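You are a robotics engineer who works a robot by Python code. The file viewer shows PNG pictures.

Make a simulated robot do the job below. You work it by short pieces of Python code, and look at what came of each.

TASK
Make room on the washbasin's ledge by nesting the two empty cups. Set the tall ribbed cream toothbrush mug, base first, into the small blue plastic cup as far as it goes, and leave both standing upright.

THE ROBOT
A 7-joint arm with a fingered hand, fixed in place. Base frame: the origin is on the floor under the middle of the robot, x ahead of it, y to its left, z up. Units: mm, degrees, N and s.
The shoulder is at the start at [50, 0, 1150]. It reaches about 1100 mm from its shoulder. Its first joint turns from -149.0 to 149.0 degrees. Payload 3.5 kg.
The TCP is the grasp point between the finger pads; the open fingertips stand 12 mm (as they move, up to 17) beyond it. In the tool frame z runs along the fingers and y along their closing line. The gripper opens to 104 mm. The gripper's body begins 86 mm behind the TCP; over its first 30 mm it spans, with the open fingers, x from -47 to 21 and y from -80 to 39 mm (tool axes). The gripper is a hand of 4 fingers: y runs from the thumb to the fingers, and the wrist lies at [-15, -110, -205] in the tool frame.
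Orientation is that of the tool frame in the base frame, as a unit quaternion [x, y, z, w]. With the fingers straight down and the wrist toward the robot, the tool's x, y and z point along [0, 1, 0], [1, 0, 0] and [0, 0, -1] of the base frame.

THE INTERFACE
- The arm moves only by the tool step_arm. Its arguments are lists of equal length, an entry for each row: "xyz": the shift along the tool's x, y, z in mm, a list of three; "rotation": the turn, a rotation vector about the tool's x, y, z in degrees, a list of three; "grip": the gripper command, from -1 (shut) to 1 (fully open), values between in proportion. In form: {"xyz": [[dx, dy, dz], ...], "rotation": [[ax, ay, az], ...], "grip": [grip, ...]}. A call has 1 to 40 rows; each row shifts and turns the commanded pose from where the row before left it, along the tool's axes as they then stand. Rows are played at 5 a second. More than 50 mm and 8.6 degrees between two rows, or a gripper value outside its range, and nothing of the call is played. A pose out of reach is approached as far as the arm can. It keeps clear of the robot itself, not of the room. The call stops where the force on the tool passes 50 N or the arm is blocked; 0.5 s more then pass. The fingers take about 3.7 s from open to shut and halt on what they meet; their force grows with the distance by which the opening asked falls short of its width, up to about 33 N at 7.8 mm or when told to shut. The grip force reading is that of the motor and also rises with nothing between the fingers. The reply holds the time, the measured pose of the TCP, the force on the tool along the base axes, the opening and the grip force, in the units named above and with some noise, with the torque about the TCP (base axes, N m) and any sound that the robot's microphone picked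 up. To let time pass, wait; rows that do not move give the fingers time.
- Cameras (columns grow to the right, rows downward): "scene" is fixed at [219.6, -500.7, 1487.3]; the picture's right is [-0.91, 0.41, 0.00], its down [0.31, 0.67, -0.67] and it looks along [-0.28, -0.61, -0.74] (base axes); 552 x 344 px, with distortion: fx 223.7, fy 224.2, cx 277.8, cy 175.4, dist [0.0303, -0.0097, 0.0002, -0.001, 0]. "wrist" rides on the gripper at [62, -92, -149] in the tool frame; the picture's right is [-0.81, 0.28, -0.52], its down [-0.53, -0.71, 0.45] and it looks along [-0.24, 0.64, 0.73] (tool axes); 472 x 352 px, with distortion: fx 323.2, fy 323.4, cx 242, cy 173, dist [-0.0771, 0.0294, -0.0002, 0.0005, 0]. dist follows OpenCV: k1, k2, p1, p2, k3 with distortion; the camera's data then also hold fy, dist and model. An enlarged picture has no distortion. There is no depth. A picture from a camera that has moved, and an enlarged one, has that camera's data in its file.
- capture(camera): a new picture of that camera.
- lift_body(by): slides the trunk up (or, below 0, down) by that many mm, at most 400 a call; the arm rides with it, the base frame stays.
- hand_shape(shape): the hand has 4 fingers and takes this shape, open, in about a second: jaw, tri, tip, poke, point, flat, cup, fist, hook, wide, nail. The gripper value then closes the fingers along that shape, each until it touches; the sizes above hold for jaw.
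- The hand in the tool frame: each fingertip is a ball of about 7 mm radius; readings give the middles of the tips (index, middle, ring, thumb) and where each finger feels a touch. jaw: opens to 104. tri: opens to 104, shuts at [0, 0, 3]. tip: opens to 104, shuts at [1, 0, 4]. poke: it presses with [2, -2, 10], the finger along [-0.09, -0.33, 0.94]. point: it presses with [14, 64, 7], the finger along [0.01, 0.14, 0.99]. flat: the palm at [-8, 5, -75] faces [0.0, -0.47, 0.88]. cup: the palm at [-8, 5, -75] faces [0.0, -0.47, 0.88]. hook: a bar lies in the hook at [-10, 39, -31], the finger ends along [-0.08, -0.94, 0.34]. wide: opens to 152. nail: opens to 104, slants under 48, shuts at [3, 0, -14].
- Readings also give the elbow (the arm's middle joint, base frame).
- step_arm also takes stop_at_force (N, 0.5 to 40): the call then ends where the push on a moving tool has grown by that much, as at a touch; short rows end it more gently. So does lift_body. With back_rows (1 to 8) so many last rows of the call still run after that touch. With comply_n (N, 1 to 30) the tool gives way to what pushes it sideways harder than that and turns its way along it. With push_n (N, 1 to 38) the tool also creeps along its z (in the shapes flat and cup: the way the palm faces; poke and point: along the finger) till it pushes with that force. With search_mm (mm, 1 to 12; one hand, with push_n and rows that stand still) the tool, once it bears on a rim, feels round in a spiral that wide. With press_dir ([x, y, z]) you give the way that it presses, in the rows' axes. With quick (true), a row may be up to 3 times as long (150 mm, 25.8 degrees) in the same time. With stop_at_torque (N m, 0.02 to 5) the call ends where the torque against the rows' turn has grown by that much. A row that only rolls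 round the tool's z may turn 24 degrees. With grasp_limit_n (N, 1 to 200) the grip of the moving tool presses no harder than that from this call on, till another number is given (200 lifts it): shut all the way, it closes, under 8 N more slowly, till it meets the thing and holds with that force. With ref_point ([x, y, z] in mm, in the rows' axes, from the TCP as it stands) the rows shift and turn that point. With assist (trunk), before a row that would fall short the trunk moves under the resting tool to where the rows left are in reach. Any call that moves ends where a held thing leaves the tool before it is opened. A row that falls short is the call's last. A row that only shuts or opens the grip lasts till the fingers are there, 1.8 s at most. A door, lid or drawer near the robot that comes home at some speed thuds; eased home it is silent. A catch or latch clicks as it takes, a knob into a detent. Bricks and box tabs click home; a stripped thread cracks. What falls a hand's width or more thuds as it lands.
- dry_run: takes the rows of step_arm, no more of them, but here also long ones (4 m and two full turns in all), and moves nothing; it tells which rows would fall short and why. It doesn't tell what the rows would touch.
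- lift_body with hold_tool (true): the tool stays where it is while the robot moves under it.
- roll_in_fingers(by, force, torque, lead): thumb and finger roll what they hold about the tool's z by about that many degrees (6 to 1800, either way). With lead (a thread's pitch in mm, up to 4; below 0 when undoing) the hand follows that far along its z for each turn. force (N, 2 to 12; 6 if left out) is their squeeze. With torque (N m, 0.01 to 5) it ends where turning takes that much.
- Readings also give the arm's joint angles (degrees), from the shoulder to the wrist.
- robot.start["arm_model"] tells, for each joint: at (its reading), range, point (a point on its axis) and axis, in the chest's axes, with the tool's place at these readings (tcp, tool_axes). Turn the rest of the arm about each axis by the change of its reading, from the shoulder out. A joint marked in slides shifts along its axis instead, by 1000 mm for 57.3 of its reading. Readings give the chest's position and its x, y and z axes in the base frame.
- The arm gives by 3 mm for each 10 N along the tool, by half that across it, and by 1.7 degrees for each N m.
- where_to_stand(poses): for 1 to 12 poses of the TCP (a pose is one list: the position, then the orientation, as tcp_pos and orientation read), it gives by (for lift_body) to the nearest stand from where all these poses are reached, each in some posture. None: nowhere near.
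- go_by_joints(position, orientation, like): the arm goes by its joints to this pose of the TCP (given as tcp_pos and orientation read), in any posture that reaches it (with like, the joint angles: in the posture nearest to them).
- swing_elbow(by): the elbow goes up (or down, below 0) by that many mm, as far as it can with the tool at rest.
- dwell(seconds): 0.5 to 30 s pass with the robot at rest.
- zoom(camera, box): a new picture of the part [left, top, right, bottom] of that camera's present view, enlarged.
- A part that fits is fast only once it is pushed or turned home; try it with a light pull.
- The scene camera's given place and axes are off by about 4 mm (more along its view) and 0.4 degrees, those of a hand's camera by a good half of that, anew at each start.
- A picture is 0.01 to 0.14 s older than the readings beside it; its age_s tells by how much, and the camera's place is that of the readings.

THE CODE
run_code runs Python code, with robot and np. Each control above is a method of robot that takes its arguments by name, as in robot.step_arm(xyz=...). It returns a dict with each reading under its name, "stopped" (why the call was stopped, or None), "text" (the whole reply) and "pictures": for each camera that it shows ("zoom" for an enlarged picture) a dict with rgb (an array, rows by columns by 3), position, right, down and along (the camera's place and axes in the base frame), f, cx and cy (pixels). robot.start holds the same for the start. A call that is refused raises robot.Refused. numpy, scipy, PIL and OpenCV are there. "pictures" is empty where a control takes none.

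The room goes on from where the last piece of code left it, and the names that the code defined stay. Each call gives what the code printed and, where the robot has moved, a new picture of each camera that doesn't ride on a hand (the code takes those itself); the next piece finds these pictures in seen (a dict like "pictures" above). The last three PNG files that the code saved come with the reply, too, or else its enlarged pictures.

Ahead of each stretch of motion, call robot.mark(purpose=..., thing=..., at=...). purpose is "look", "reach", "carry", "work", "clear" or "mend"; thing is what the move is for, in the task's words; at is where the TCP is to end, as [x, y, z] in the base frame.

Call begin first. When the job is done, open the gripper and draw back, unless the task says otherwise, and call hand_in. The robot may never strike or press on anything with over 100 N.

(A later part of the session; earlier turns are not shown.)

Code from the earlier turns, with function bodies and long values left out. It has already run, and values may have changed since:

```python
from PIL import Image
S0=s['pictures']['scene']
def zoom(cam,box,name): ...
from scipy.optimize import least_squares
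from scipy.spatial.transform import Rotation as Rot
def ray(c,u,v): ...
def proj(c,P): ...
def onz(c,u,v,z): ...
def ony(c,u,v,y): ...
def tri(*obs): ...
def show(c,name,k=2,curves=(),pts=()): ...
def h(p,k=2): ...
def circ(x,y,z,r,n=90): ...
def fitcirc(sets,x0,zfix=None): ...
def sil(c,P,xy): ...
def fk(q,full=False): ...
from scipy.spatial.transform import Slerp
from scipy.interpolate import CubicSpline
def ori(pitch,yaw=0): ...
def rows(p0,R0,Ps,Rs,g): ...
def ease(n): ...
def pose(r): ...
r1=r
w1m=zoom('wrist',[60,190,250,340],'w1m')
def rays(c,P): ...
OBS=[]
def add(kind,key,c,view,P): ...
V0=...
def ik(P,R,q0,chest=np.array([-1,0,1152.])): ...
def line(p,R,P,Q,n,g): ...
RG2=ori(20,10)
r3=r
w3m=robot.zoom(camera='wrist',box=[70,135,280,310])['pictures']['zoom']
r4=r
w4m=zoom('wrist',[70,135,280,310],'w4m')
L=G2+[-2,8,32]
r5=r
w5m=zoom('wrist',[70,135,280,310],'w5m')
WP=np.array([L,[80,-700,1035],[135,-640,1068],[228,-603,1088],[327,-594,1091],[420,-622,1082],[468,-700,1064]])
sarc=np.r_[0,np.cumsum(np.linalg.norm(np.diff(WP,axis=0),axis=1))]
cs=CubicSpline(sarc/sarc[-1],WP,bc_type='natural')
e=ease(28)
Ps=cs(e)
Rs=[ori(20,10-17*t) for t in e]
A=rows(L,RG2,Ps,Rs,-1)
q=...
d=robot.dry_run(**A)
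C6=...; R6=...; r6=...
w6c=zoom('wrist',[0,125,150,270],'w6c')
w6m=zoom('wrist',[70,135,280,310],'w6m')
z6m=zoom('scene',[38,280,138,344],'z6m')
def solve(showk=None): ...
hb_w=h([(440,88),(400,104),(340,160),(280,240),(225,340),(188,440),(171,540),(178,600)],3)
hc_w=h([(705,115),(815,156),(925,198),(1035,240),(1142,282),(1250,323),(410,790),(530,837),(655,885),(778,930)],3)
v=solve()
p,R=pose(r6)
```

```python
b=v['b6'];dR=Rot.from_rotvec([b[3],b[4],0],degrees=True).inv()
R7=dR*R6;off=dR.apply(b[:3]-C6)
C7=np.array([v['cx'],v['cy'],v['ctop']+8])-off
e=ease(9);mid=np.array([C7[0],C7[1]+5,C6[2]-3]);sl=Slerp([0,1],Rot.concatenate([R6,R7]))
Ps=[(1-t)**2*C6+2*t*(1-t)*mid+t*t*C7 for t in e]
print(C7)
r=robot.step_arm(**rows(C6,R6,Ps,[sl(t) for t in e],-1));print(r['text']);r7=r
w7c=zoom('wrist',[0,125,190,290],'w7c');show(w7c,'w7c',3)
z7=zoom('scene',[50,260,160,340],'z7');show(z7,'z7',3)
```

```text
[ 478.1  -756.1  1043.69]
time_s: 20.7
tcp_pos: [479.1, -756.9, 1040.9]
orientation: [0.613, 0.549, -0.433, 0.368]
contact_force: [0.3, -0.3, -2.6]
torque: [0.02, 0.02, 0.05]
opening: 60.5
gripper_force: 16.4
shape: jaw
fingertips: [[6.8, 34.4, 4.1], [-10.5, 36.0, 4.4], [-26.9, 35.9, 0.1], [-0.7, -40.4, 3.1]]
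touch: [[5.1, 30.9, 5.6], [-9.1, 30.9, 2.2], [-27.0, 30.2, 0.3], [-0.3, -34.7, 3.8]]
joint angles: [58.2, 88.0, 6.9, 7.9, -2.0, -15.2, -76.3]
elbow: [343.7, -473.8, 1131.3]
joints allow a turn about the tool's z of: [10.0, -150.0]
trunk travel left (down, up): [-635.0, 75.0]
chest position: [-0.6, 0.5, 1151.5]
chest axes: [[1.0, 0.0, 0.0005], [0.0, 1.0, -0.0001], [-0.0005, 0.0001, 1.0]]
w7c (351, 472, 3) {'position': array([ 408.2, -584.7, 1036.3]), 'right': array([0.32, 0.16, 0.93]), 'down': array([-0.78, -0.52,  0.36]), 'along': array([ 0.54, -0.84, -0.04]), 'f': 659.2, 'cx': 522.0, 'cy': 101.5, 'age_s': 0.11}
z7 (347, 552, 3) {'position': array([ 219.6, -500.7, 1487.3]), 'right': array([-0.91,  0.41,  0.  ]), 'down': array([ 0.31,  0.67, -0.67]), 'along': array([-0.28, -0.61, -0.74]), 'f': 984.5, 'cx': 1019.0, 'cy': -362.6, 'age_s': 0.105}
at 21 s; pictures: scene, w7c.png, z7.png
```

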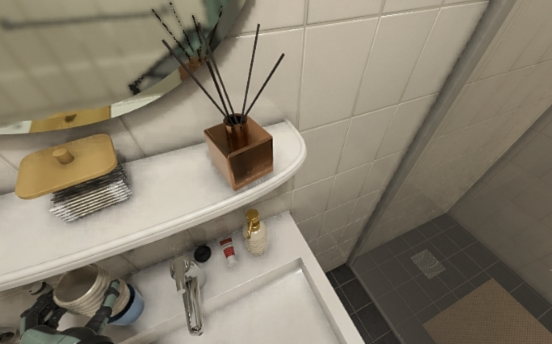

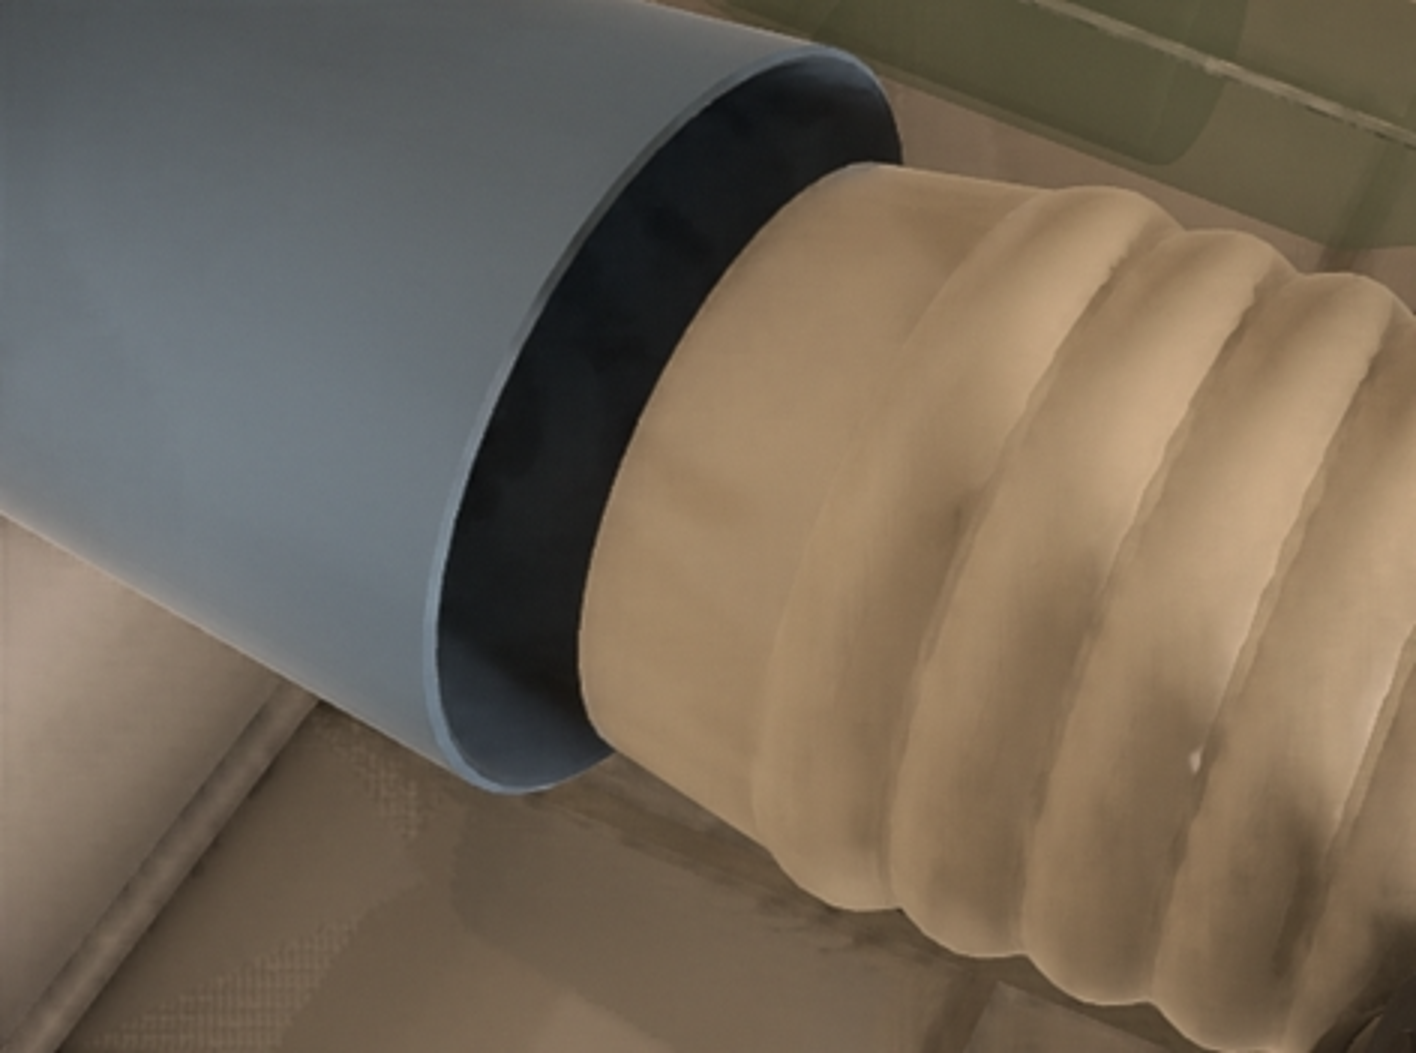

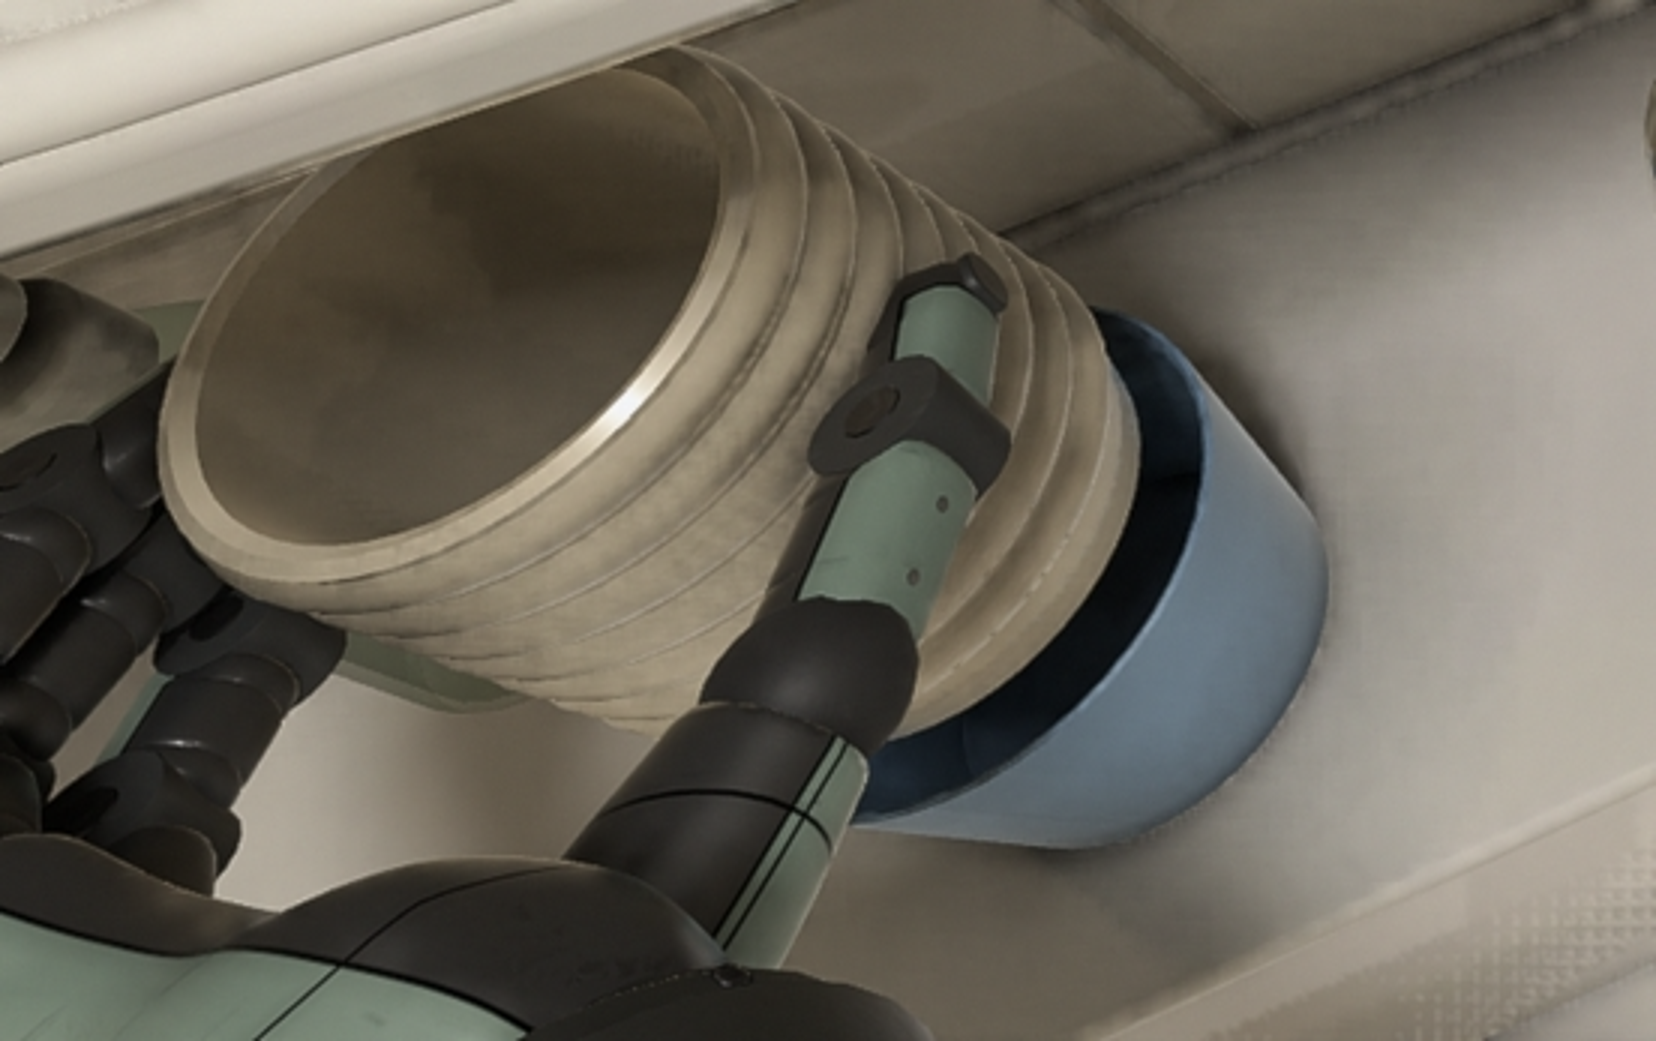

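```python
w7m=robot.zoom(camera='wrist',box=[70,135,280,310])['pictures']['zoom']
V0['b7']=[475,-763,963,0,0]
add('circ',('cx','cy','ctop','cr'),w7c,'W7',h([(901,155),(890,100),(860,58),(815,45),(750,63),(680,116),(600,203),(530,310),(472,430),(435,550),(422,660),(435,740),(470,784),(515,795),(570,781),(608,758)],3))
add('cone',('cx','cy','zl','crb','ctop','cr'),w7c,'W7',h([(20,527),(200,631),(400,746),(680,7)],3))
add('hb','b7',w7c,'W7',h([(860,164),(815,184),(750,243),(690,325),(635,430),(597,530),(579,630),(586,700)],3))
add('hc','b7',w7m,'W7',hc_w)
add('ht','b7',z7,'S',h([(630,70),(690,100),(718,160),(712,240),(675,320),(610,405),(520,475),(420,527),(325,546),(245,525),(200,465),(200,385),(235,300),(300,215)],3))
add('hb','b7',z7,'S',h([(1130,400),(1140,450),(1128,520),(1095,590),(1045,650),(980,703),(915,733)],3))
add('hc','b7',z7,'S',h([(790,99),(836,129),(880,158),(925,188),(965,214),(1005,240),(1045,266),(450,668),(535,699),(620,729)],3))
v=solve(['cx','cy','ctop','cr','crb','zl','mrb','mr','b7'])
show(w7m,'w7m',2,pts=list(hb_w)+list(hc_w))
```

```text
cx 475.04 +- 1.74
cy -762.69 +- 1.13
ctop 954.88 +- 1.0
cr 37.85 +- 0.11
crb 29.8 +- 0.17
zl 889.8 +- 1.02
mrb 29.9 +- 0.27
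mr 35.71 +- 0.08
b7 [ 474.92 -763.56  962.6    -0.16    0.44] +- [1.76 1.14 1.06 0.25 0.23]
rms 0.44264576782490267
at 21 s; pictures: w7m.png
```

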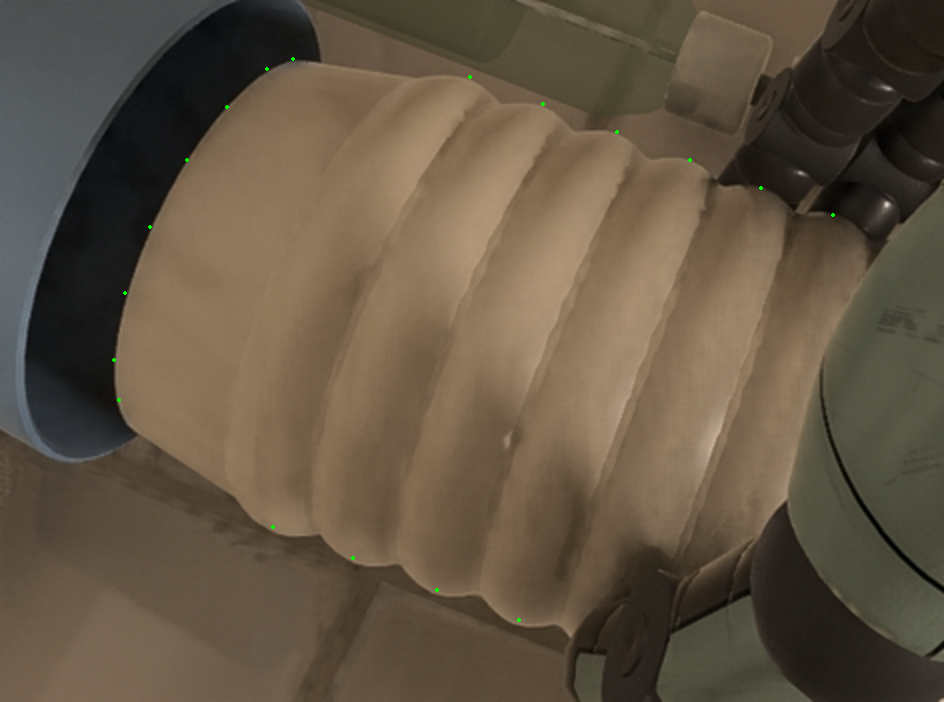

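```python
dz=np.cumsum([2,4,5,5,4,3,2]+[1.4]*32)
Ps=[C7+np.array([0.1,0.7,0])*min(1,d/16)-[0,0,d] for d in dz]
r=robot.step_arm(**rows(C7,R7,Ps,[R7]*len(Ps),-1),stop_at_force=4);print(r['text']);r8=r
w8=robot.capture(camera='wrist')['pictures']['wrist'];show(w8,'w8',2)
w8m=robot.zoom(camera='wrist',box=[70,135,280,310])['pictures']['zoom'];show(w8m,'w8m',3,pts=list(hb_w)+list(hc_w))
z8=zoom('scene',[50,260,160,340],'z8');show(z8,'z8',3)
```

```text
time_s: 24.6
tcp_pos: [479.1, -755.9, 1006.5]
orientation: [0.613, 0.549, -0.433, 0.368]
contact_force: [0.4, 0.8, -0.8]
torque: [0.02, -0.01, -0.01]
opening: 60.3
gripper_force: 16.1
shape: jaw
fingertips: [[6.8, 34.4, 4.1], [-11.1, 36.4, 3.9], [-26.9, 35.9, 0.1], [-1.4, -39.3, 2.8]]
touch: [[4.7, 30.9, 3.7], [-11.0, 31.4, 2.7], [-26.8, 31.4, -0.3], [-1.4, -35.1, 3.6]]
joint angles: [58.2, 85.1, 6.9, 7.9, -2.6, -12.3, -75.7]
elbow: [341.5, -471.2, 1102.2]
joints allow a turn about the tool's z of: [0.0, -150.0]
trunk travel left (down, up): [-635.0, 75.0]
chest position: [-0.7, 0.6, 1151.5]
chest axes: [[1.0, 0.0, 0.0005], [0.0, 1.0, -0.0003], [-0.0005, 0.0003, 1.0]]
stopped in row 17: the force on the tool changed by as much as was asked; the commanded pose now lies on the row's line, as far along as the tool got
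z8 (347, 552, 3) {'position': array([ 219.6, -500.7, 1487.3]), 'right': array([-0.91,  0.41,  0.  ]), 'down': array([ 0.31,  0.67, -0.67]), 'along': array([-0.28, -0.61, -0.74]), 'f': 984.5, 'cx': 1019.0, 'cy': -362.6, 'age_s': 0.093}
at 25 s; pictures: scene, w8.png, w8m.png, z8.png
```

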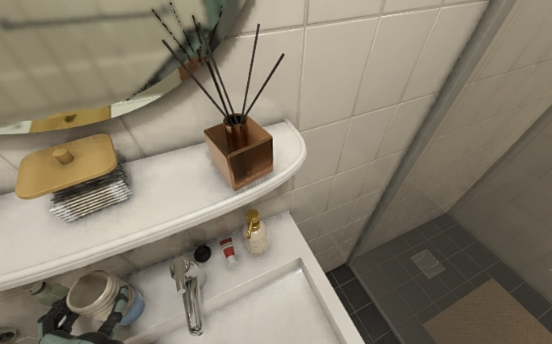

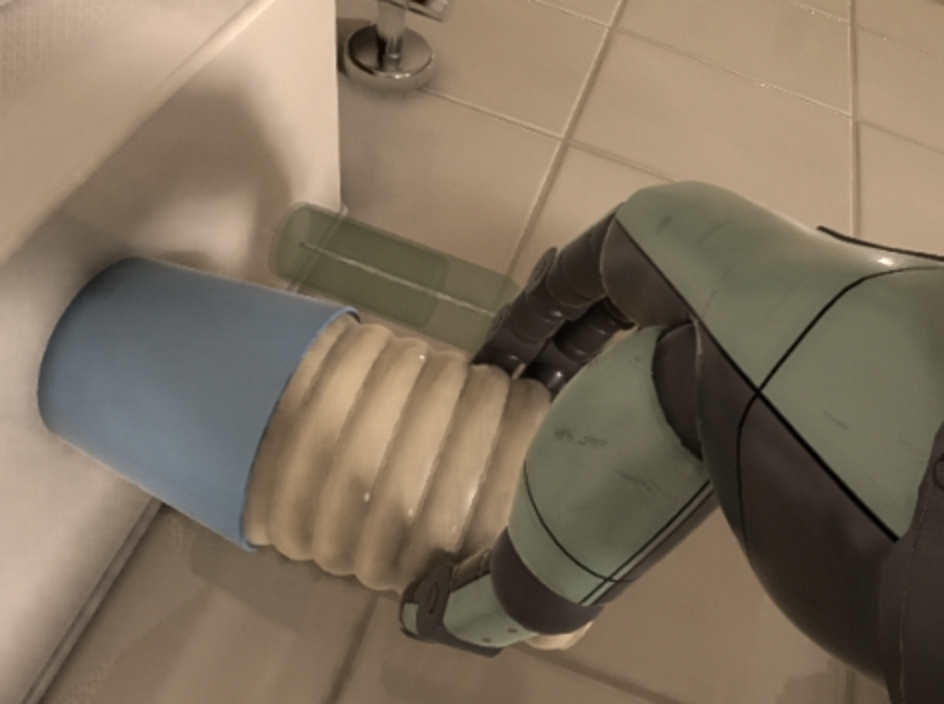

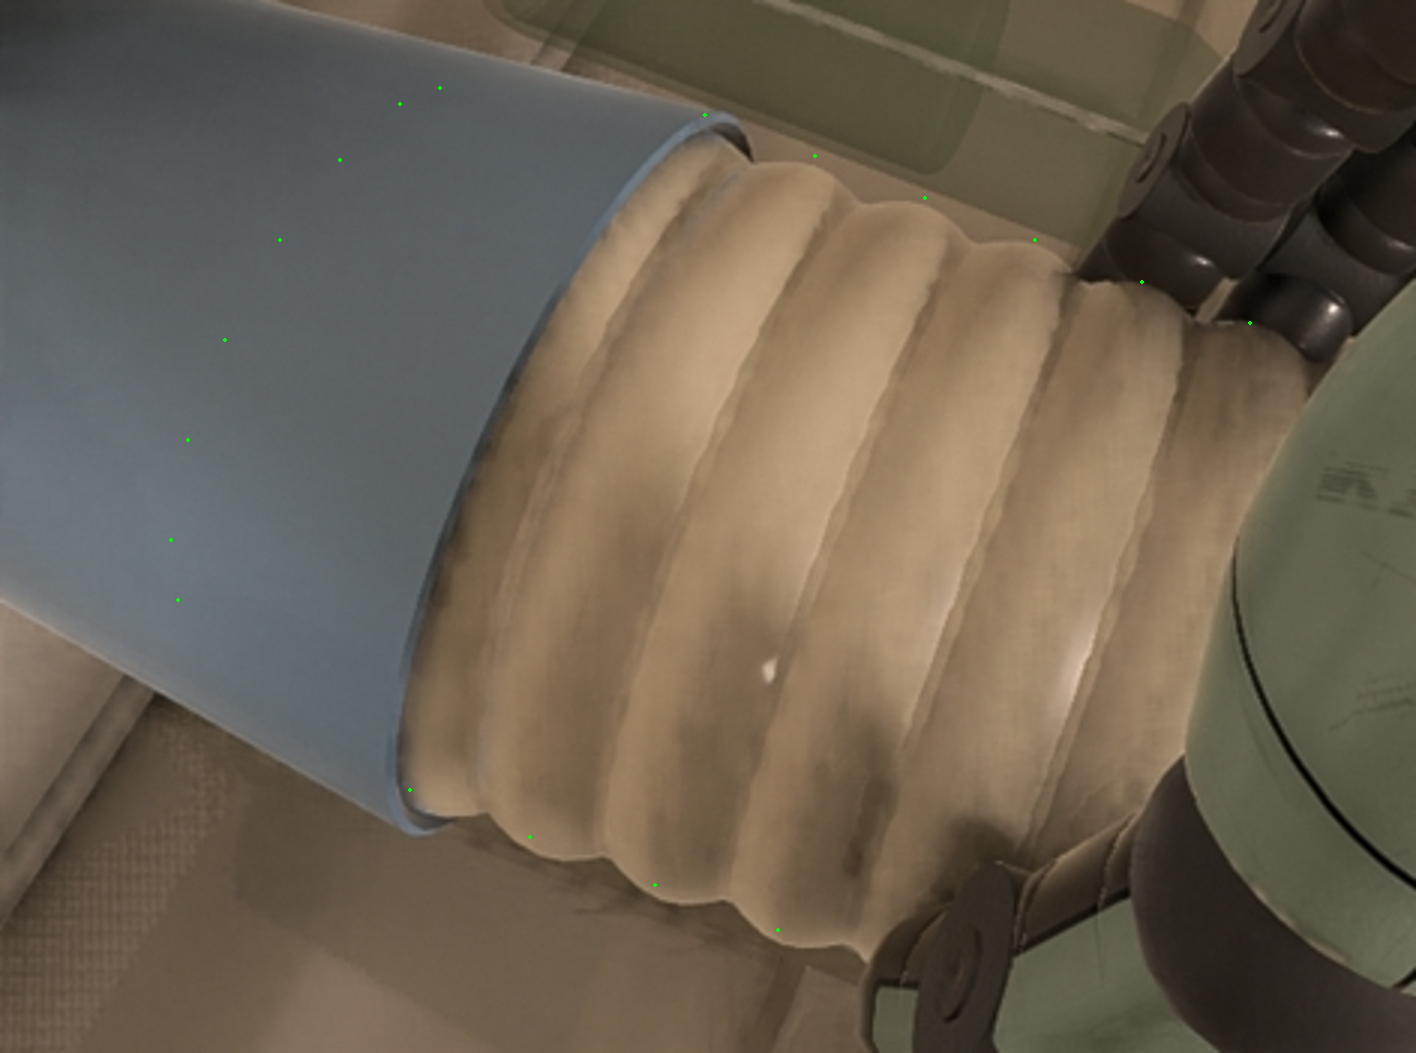

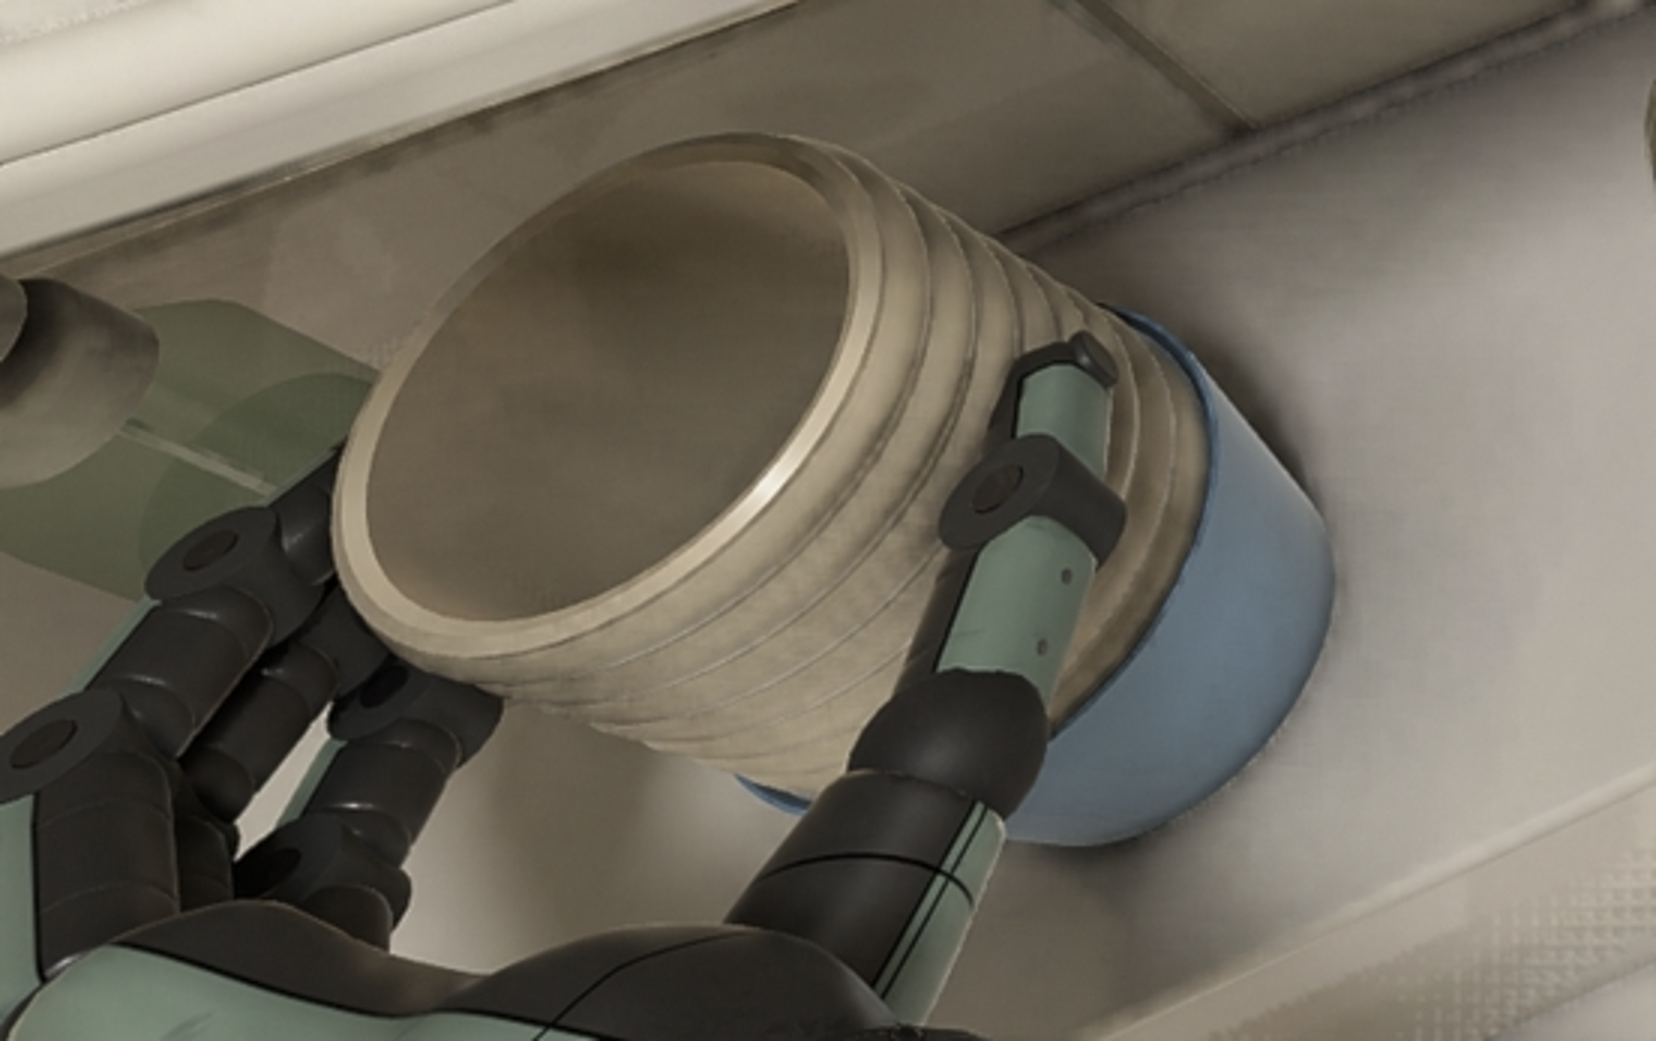

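```python
p,R=pose(r8)
robot.mark(purpose='work',thing='tall ribbed cream toothbrush mug, into the small blue plastic cup',at=[479,-756,1004])
r=robot.step_arm(xyz=[[0,0,0]]*7,rotation=[[0,0,0]]*7,grip=[-1]*7,push_n=6,press_dir=R.inv().apply([0,0,-1]).tolist());print(r['text']);r9=r
w9m=robot.zoom(camera='wrist',box=[70,135,280,310])['pictures']['zoom'];show(w9m,'w9m',3,pts=list(hb_w)+list(hc_w))
z9=zoom('scene',[50,260,160,340],'z9');show(z9,'z9',3)
```

```text
time_s: 26.1
tcp_pos: [478.9, -755.6, 1006.1]
orientation: [0.611, 0.549, -0.434, 0.37]
contact_force: [-0.7, -0.8, 3.5]
mean force: [0.37, -0.53, 2.09]
torque: [0.04, 0.0, 0.05]
opening: 59.9
gripper_force: 15.9
shape: jaw
fingertips: [[6.8, 34.4, 4.1], [-11.1, 36.4, 3.9], [-26.9, 35.9, 0.1], [-1.4, -39.3, 2.8]]
touch: [[4.8, 31.1, 5.0], [-11.3, 31.1, 2.6], [-26.8, 30.7, -0.3], [-0.9, -34.5, 4.0]]
joint angles: [58.2, 85.0, 6.9, 7.9, -2.7, -12.1, -75.7]
elbow: [343.2, -471.8, 1101.0]
joints allow a turn about the tool's z of: [0.0, -150.0]
trunk travel left (down, up): [-635.0, 75.0]
chest position: [-0.9, 0.9, 1151.6]
chest axes: [[1.0, 0.0, 0.0007], [0.0, 1.0, -0.0005], [-0.0007, 0.0005, 1.0]]
z9 (347, 552, 3) {'position': array([ 219.6, -500.7, 1487.3]), 'right': array([-0.91,  0.41,  0.  ]), 'down': array([ 0.31,  0.67, -0.67]), 'along': array([-0.28, -0.61, -0.74]), 'f': 984.5, 'cx': 1019.0, 'cy': -362.6, 'age_s': 0.107}
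at 26 s; pictures: scene, w9m.png, z9.png
```

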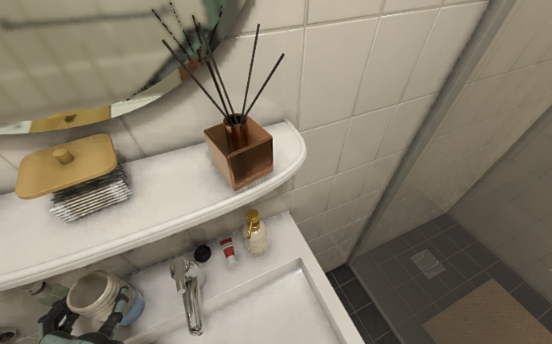

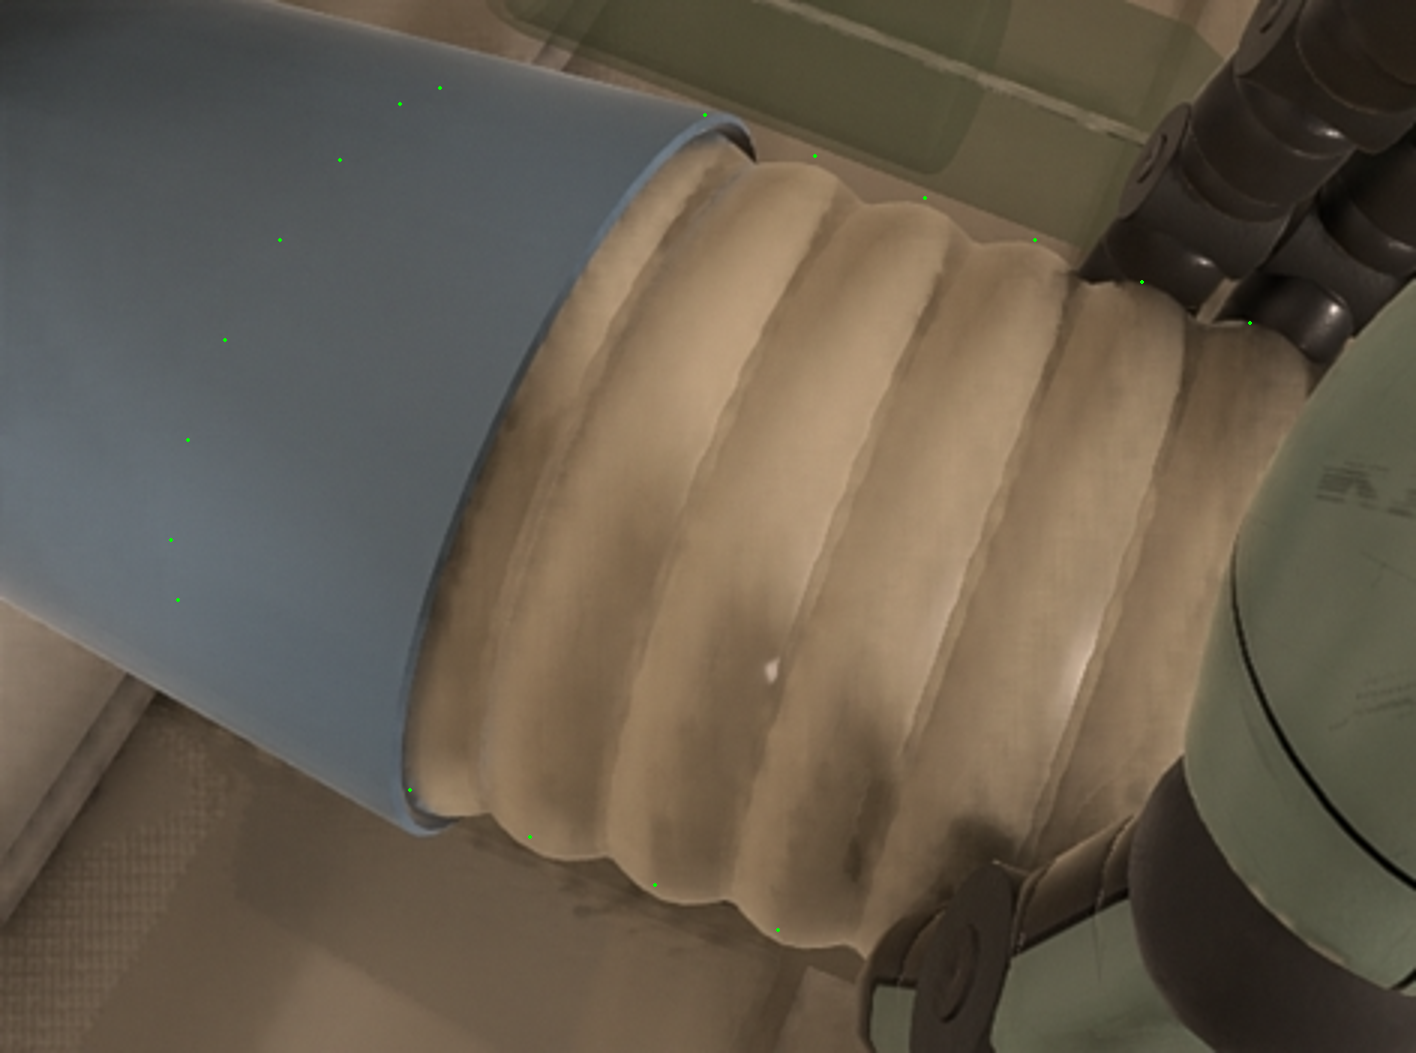

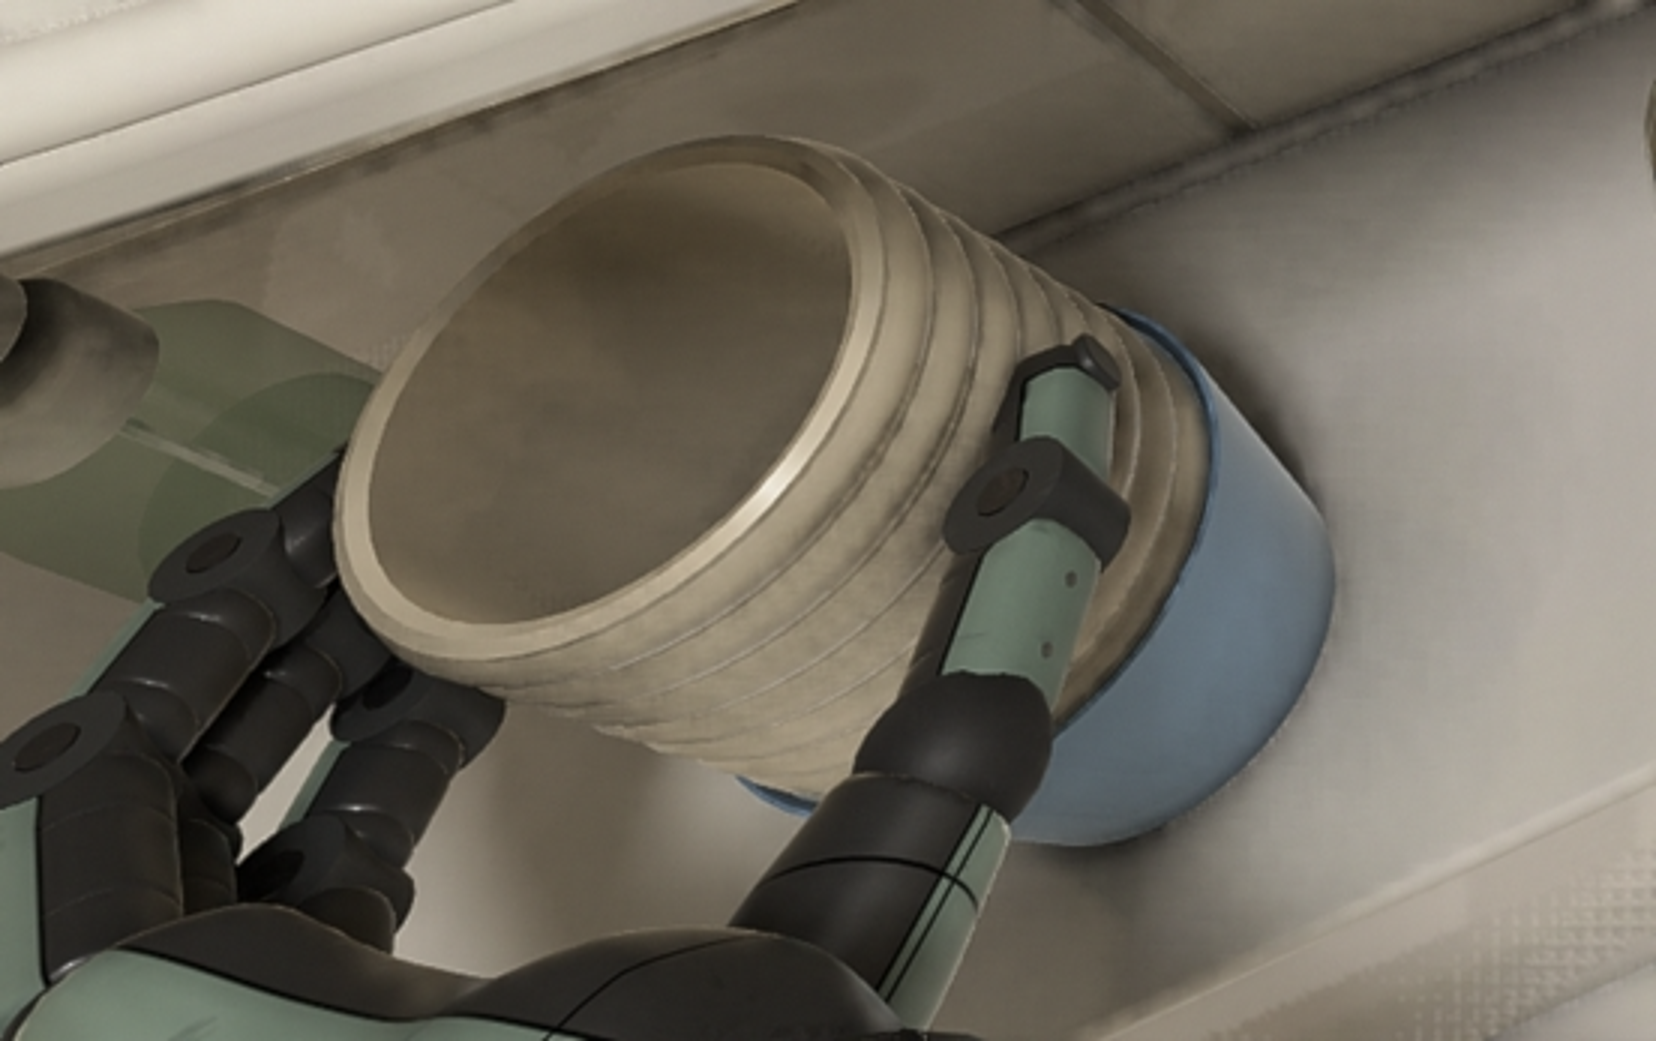

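```python
V0['b9']=[475,-763,928,0,0]
add('ht','b9',z9,'S',h([(370,505),(392,410),(450,318),(530,240),(630,180),(730,163),(805,185),(848,250),(845,330),(808,410),(745,490),(660,560),(570,609),(490,624),(415,602),(378,555)],3))
add('hc','b9',z9,'S',h([(905,186),(946,211),(985,236),(1025,261),(1060,285),(530,706),(605,732)],3))
add('hc','b9',w9m,'W9',h([(820,166),(928,207),(1038,246),(1146,285),(1252,325),(540,854),(662,899),(785,942)],3))
v=solve(['cx','cy','ctop','b9'])
if np.hypot(*v['b9'][3:])<3:
    robot.mark(purpose='clear',thing='tall ribbed cream toothbrush mug',at=[493,-625,1075])
    r=robot.step_arm(xyz=[[0,0,0]],rotation=[[0,0,0]],grip=[1]);print(r['text']);r10=r
    w10=robot.capture(camera='wrist')['pictures']['wrist'];show(w10,'w10',2)
    z10=zoom('scene',[50,260,160,340],'z10');show(z10,'z10',3)
```

```text
cx 474.77 +- 1.72
cy -762.84 +- 1.12
ctop 954.93 +- 1.0
b9 [ 473.03 -762.43  928.98    0.11    1.5 ] +- [1.83 1.41 1.47 0.4  0.34]
rms 0.4404407852781027
time_s: 28.7
tcp_pos: [479.3, -755.7, 1006.5]
orientation: [0.612, 0.549, -0.434, 0.368]
contact_force: [0.9, -0.8, 0.2]
mean force: [-0.08, -0.1, 0.21]
torque: [0.0, -0.02, 0.01]
opening: 99.9
gripper_force: 0.0
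shape: jaw
fingertips: [[5.9, 58.5, 3.1], [-10.6, 58.8, 3.9], [-27.0, 60.4, -0.1], [-0.5, -59.4, 1.4]]
joint angles: [58.2, 85.1, 6.9, 7.9, -2.8, -12.3, -75.5]
elbow: [342.3, -473.8, 1103.3]
joints allow a turn about the tool's z of: [0.0, -150.0]
trunk travel left (down, up): [-635.0, 75.0]
chest position: [-0.7, 0.6, 1151.6]
chest axes: [[1.0, 0.0, 0.0006], [0.0, 1.0, -0.0003], [-0.0006, 0.0003, 1.0]]
z10 (347, 552, 3) {'position': array([ 219.6, -500.7, 1487.3]), 'right': array([-0.91,  0.41,  0.  ]), 'down': array([ 0.31,  0.67, -0.67]), 'along': array([-0.28, -0.61, -0.74]), 'f': 984.5, 'cx': 1019.0, 'cy': -362.6, 'age_s': 0.094}
at 29 s; pictures: scene, w10.png, z10.png
```

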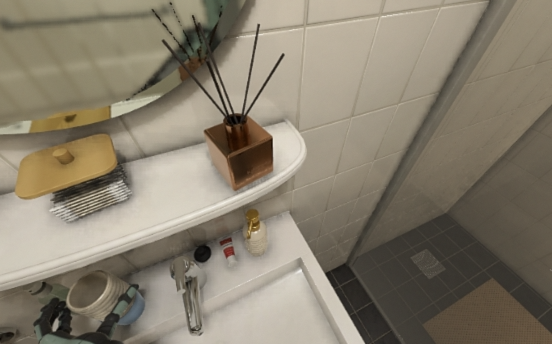

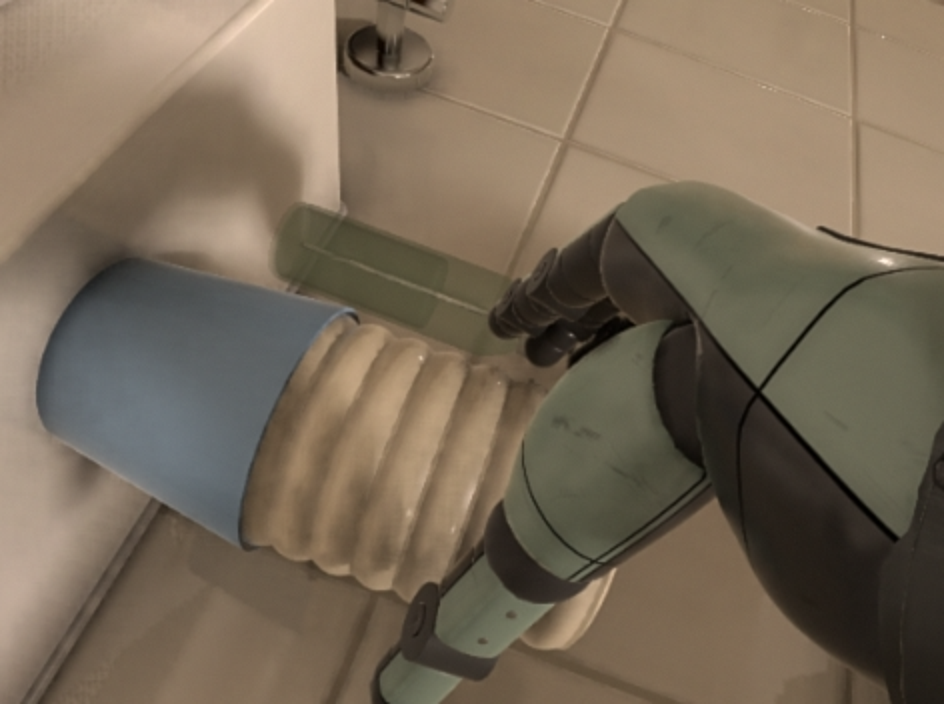

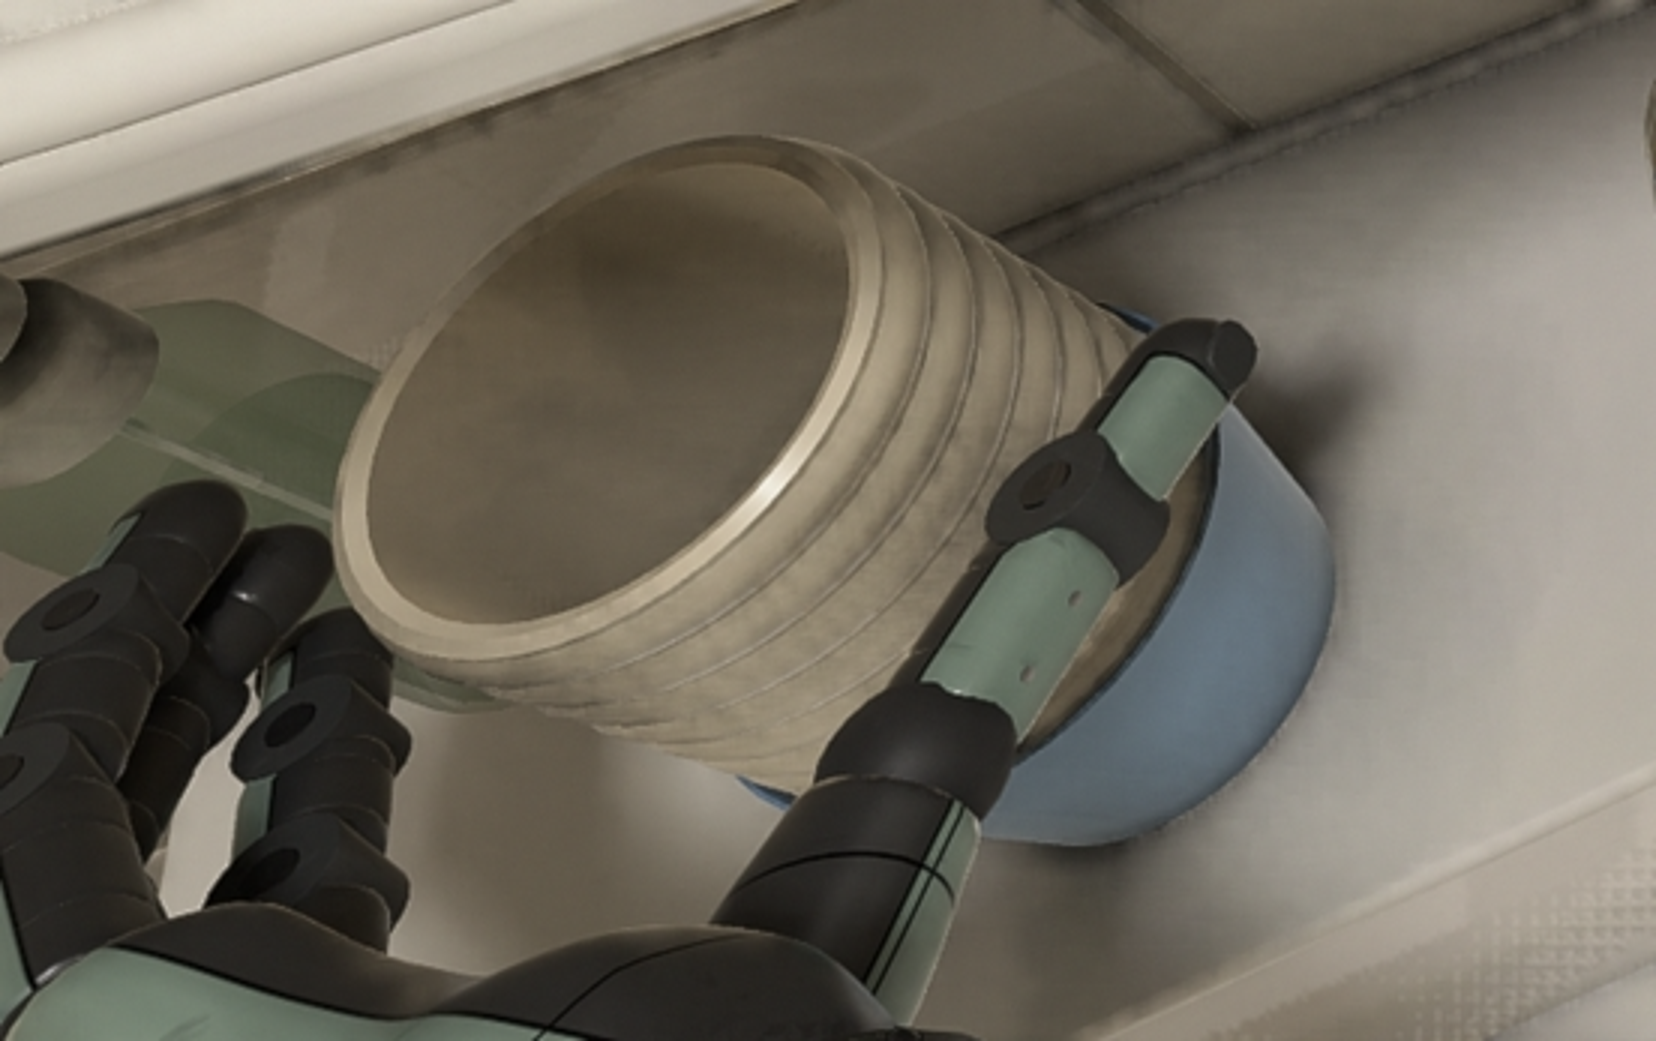

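```python
d=np.diff(np.r_[0,ease(14)])*150
A=dict(xyz=[[0,0,-float(x)] for x in d],rotation=[[0,0,0]]*14,grip=[1]*14)
t=robot.dry_run(**A)['text'];print(t)
if t.startswith('every row'):
    r=robot.step_arm(**A);print(r['text'])
    w11=robot.capture(camera='wrist')['pictures']['wrist'];show(w11,'w11',2)
    z11=zoom('scene',[50,260,160,340],'z11');show(z11,'z11',3)
    S1=robot.capture(camera='scene')['pictures']['scene']
    Image.fromarray(np.vstack([S0['rgb'],S1['rgb']])).resize((1104,1376),Image.BICUBIC).save('cmp.png')
```

```text
every row is in reach
fingertips at the last pose, as now bent (base frame): [[555.0, -625.0, 1049.0], [555.0, -632.0, 1064.0], [556.0, -634.0, 1081.0], [438.0, -610.0, 1059.0]]
time_s: 31.8
tcp_pos: [498.1, -616.5, 1058.2]
orientation: [0.612, 0.549, -0.434, 0.368]
contact_force: [-0.3, 0.1, 0.2]
torque: [0.01, 0.04, 0.0]
opening: 99.9
gripper_force: 0.1
shape: jaw
fingertips: [[5.9, 58.5, 3.1], [-10.6, 58.8, 3.9], [-27.0, 60.4, -0.1], [-0.5, -59.4, 1.4]]
joint angles: [48.9, 89.4, 3.9, 4.9, -29.8, -19.2, -47.1]
elbow: [353.0, -344.6, 1145.4]
joints allow a turn about the tool's z of: [0.0, -150.0]
trunk travel left (down, up): [-635.0, 75.0]
chest position: [-0.7, 0.8, 1151.6]
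chest axes: [[1.0, 0.0, 0.0005], [0.0, 1.0, -0.0004], [-0.0005, 0.0004, 1.0]]
z11 (347, 552, 3) {'position': array([ 219.6, -500.7, 1487.3]), 'right': array([-0.91,  0.41,  0.  ]), 'down': array([ 0.31,  0.67, -0.67]), 'along': array([-0.28, -0.61, -0.74]), 'f': 984.5, 'cx': 1019.0, 'cy': -362.6, 'age_s': 0.089}
at 32 s; pictures: scene, w11.png, z11.png, cmp.png
```

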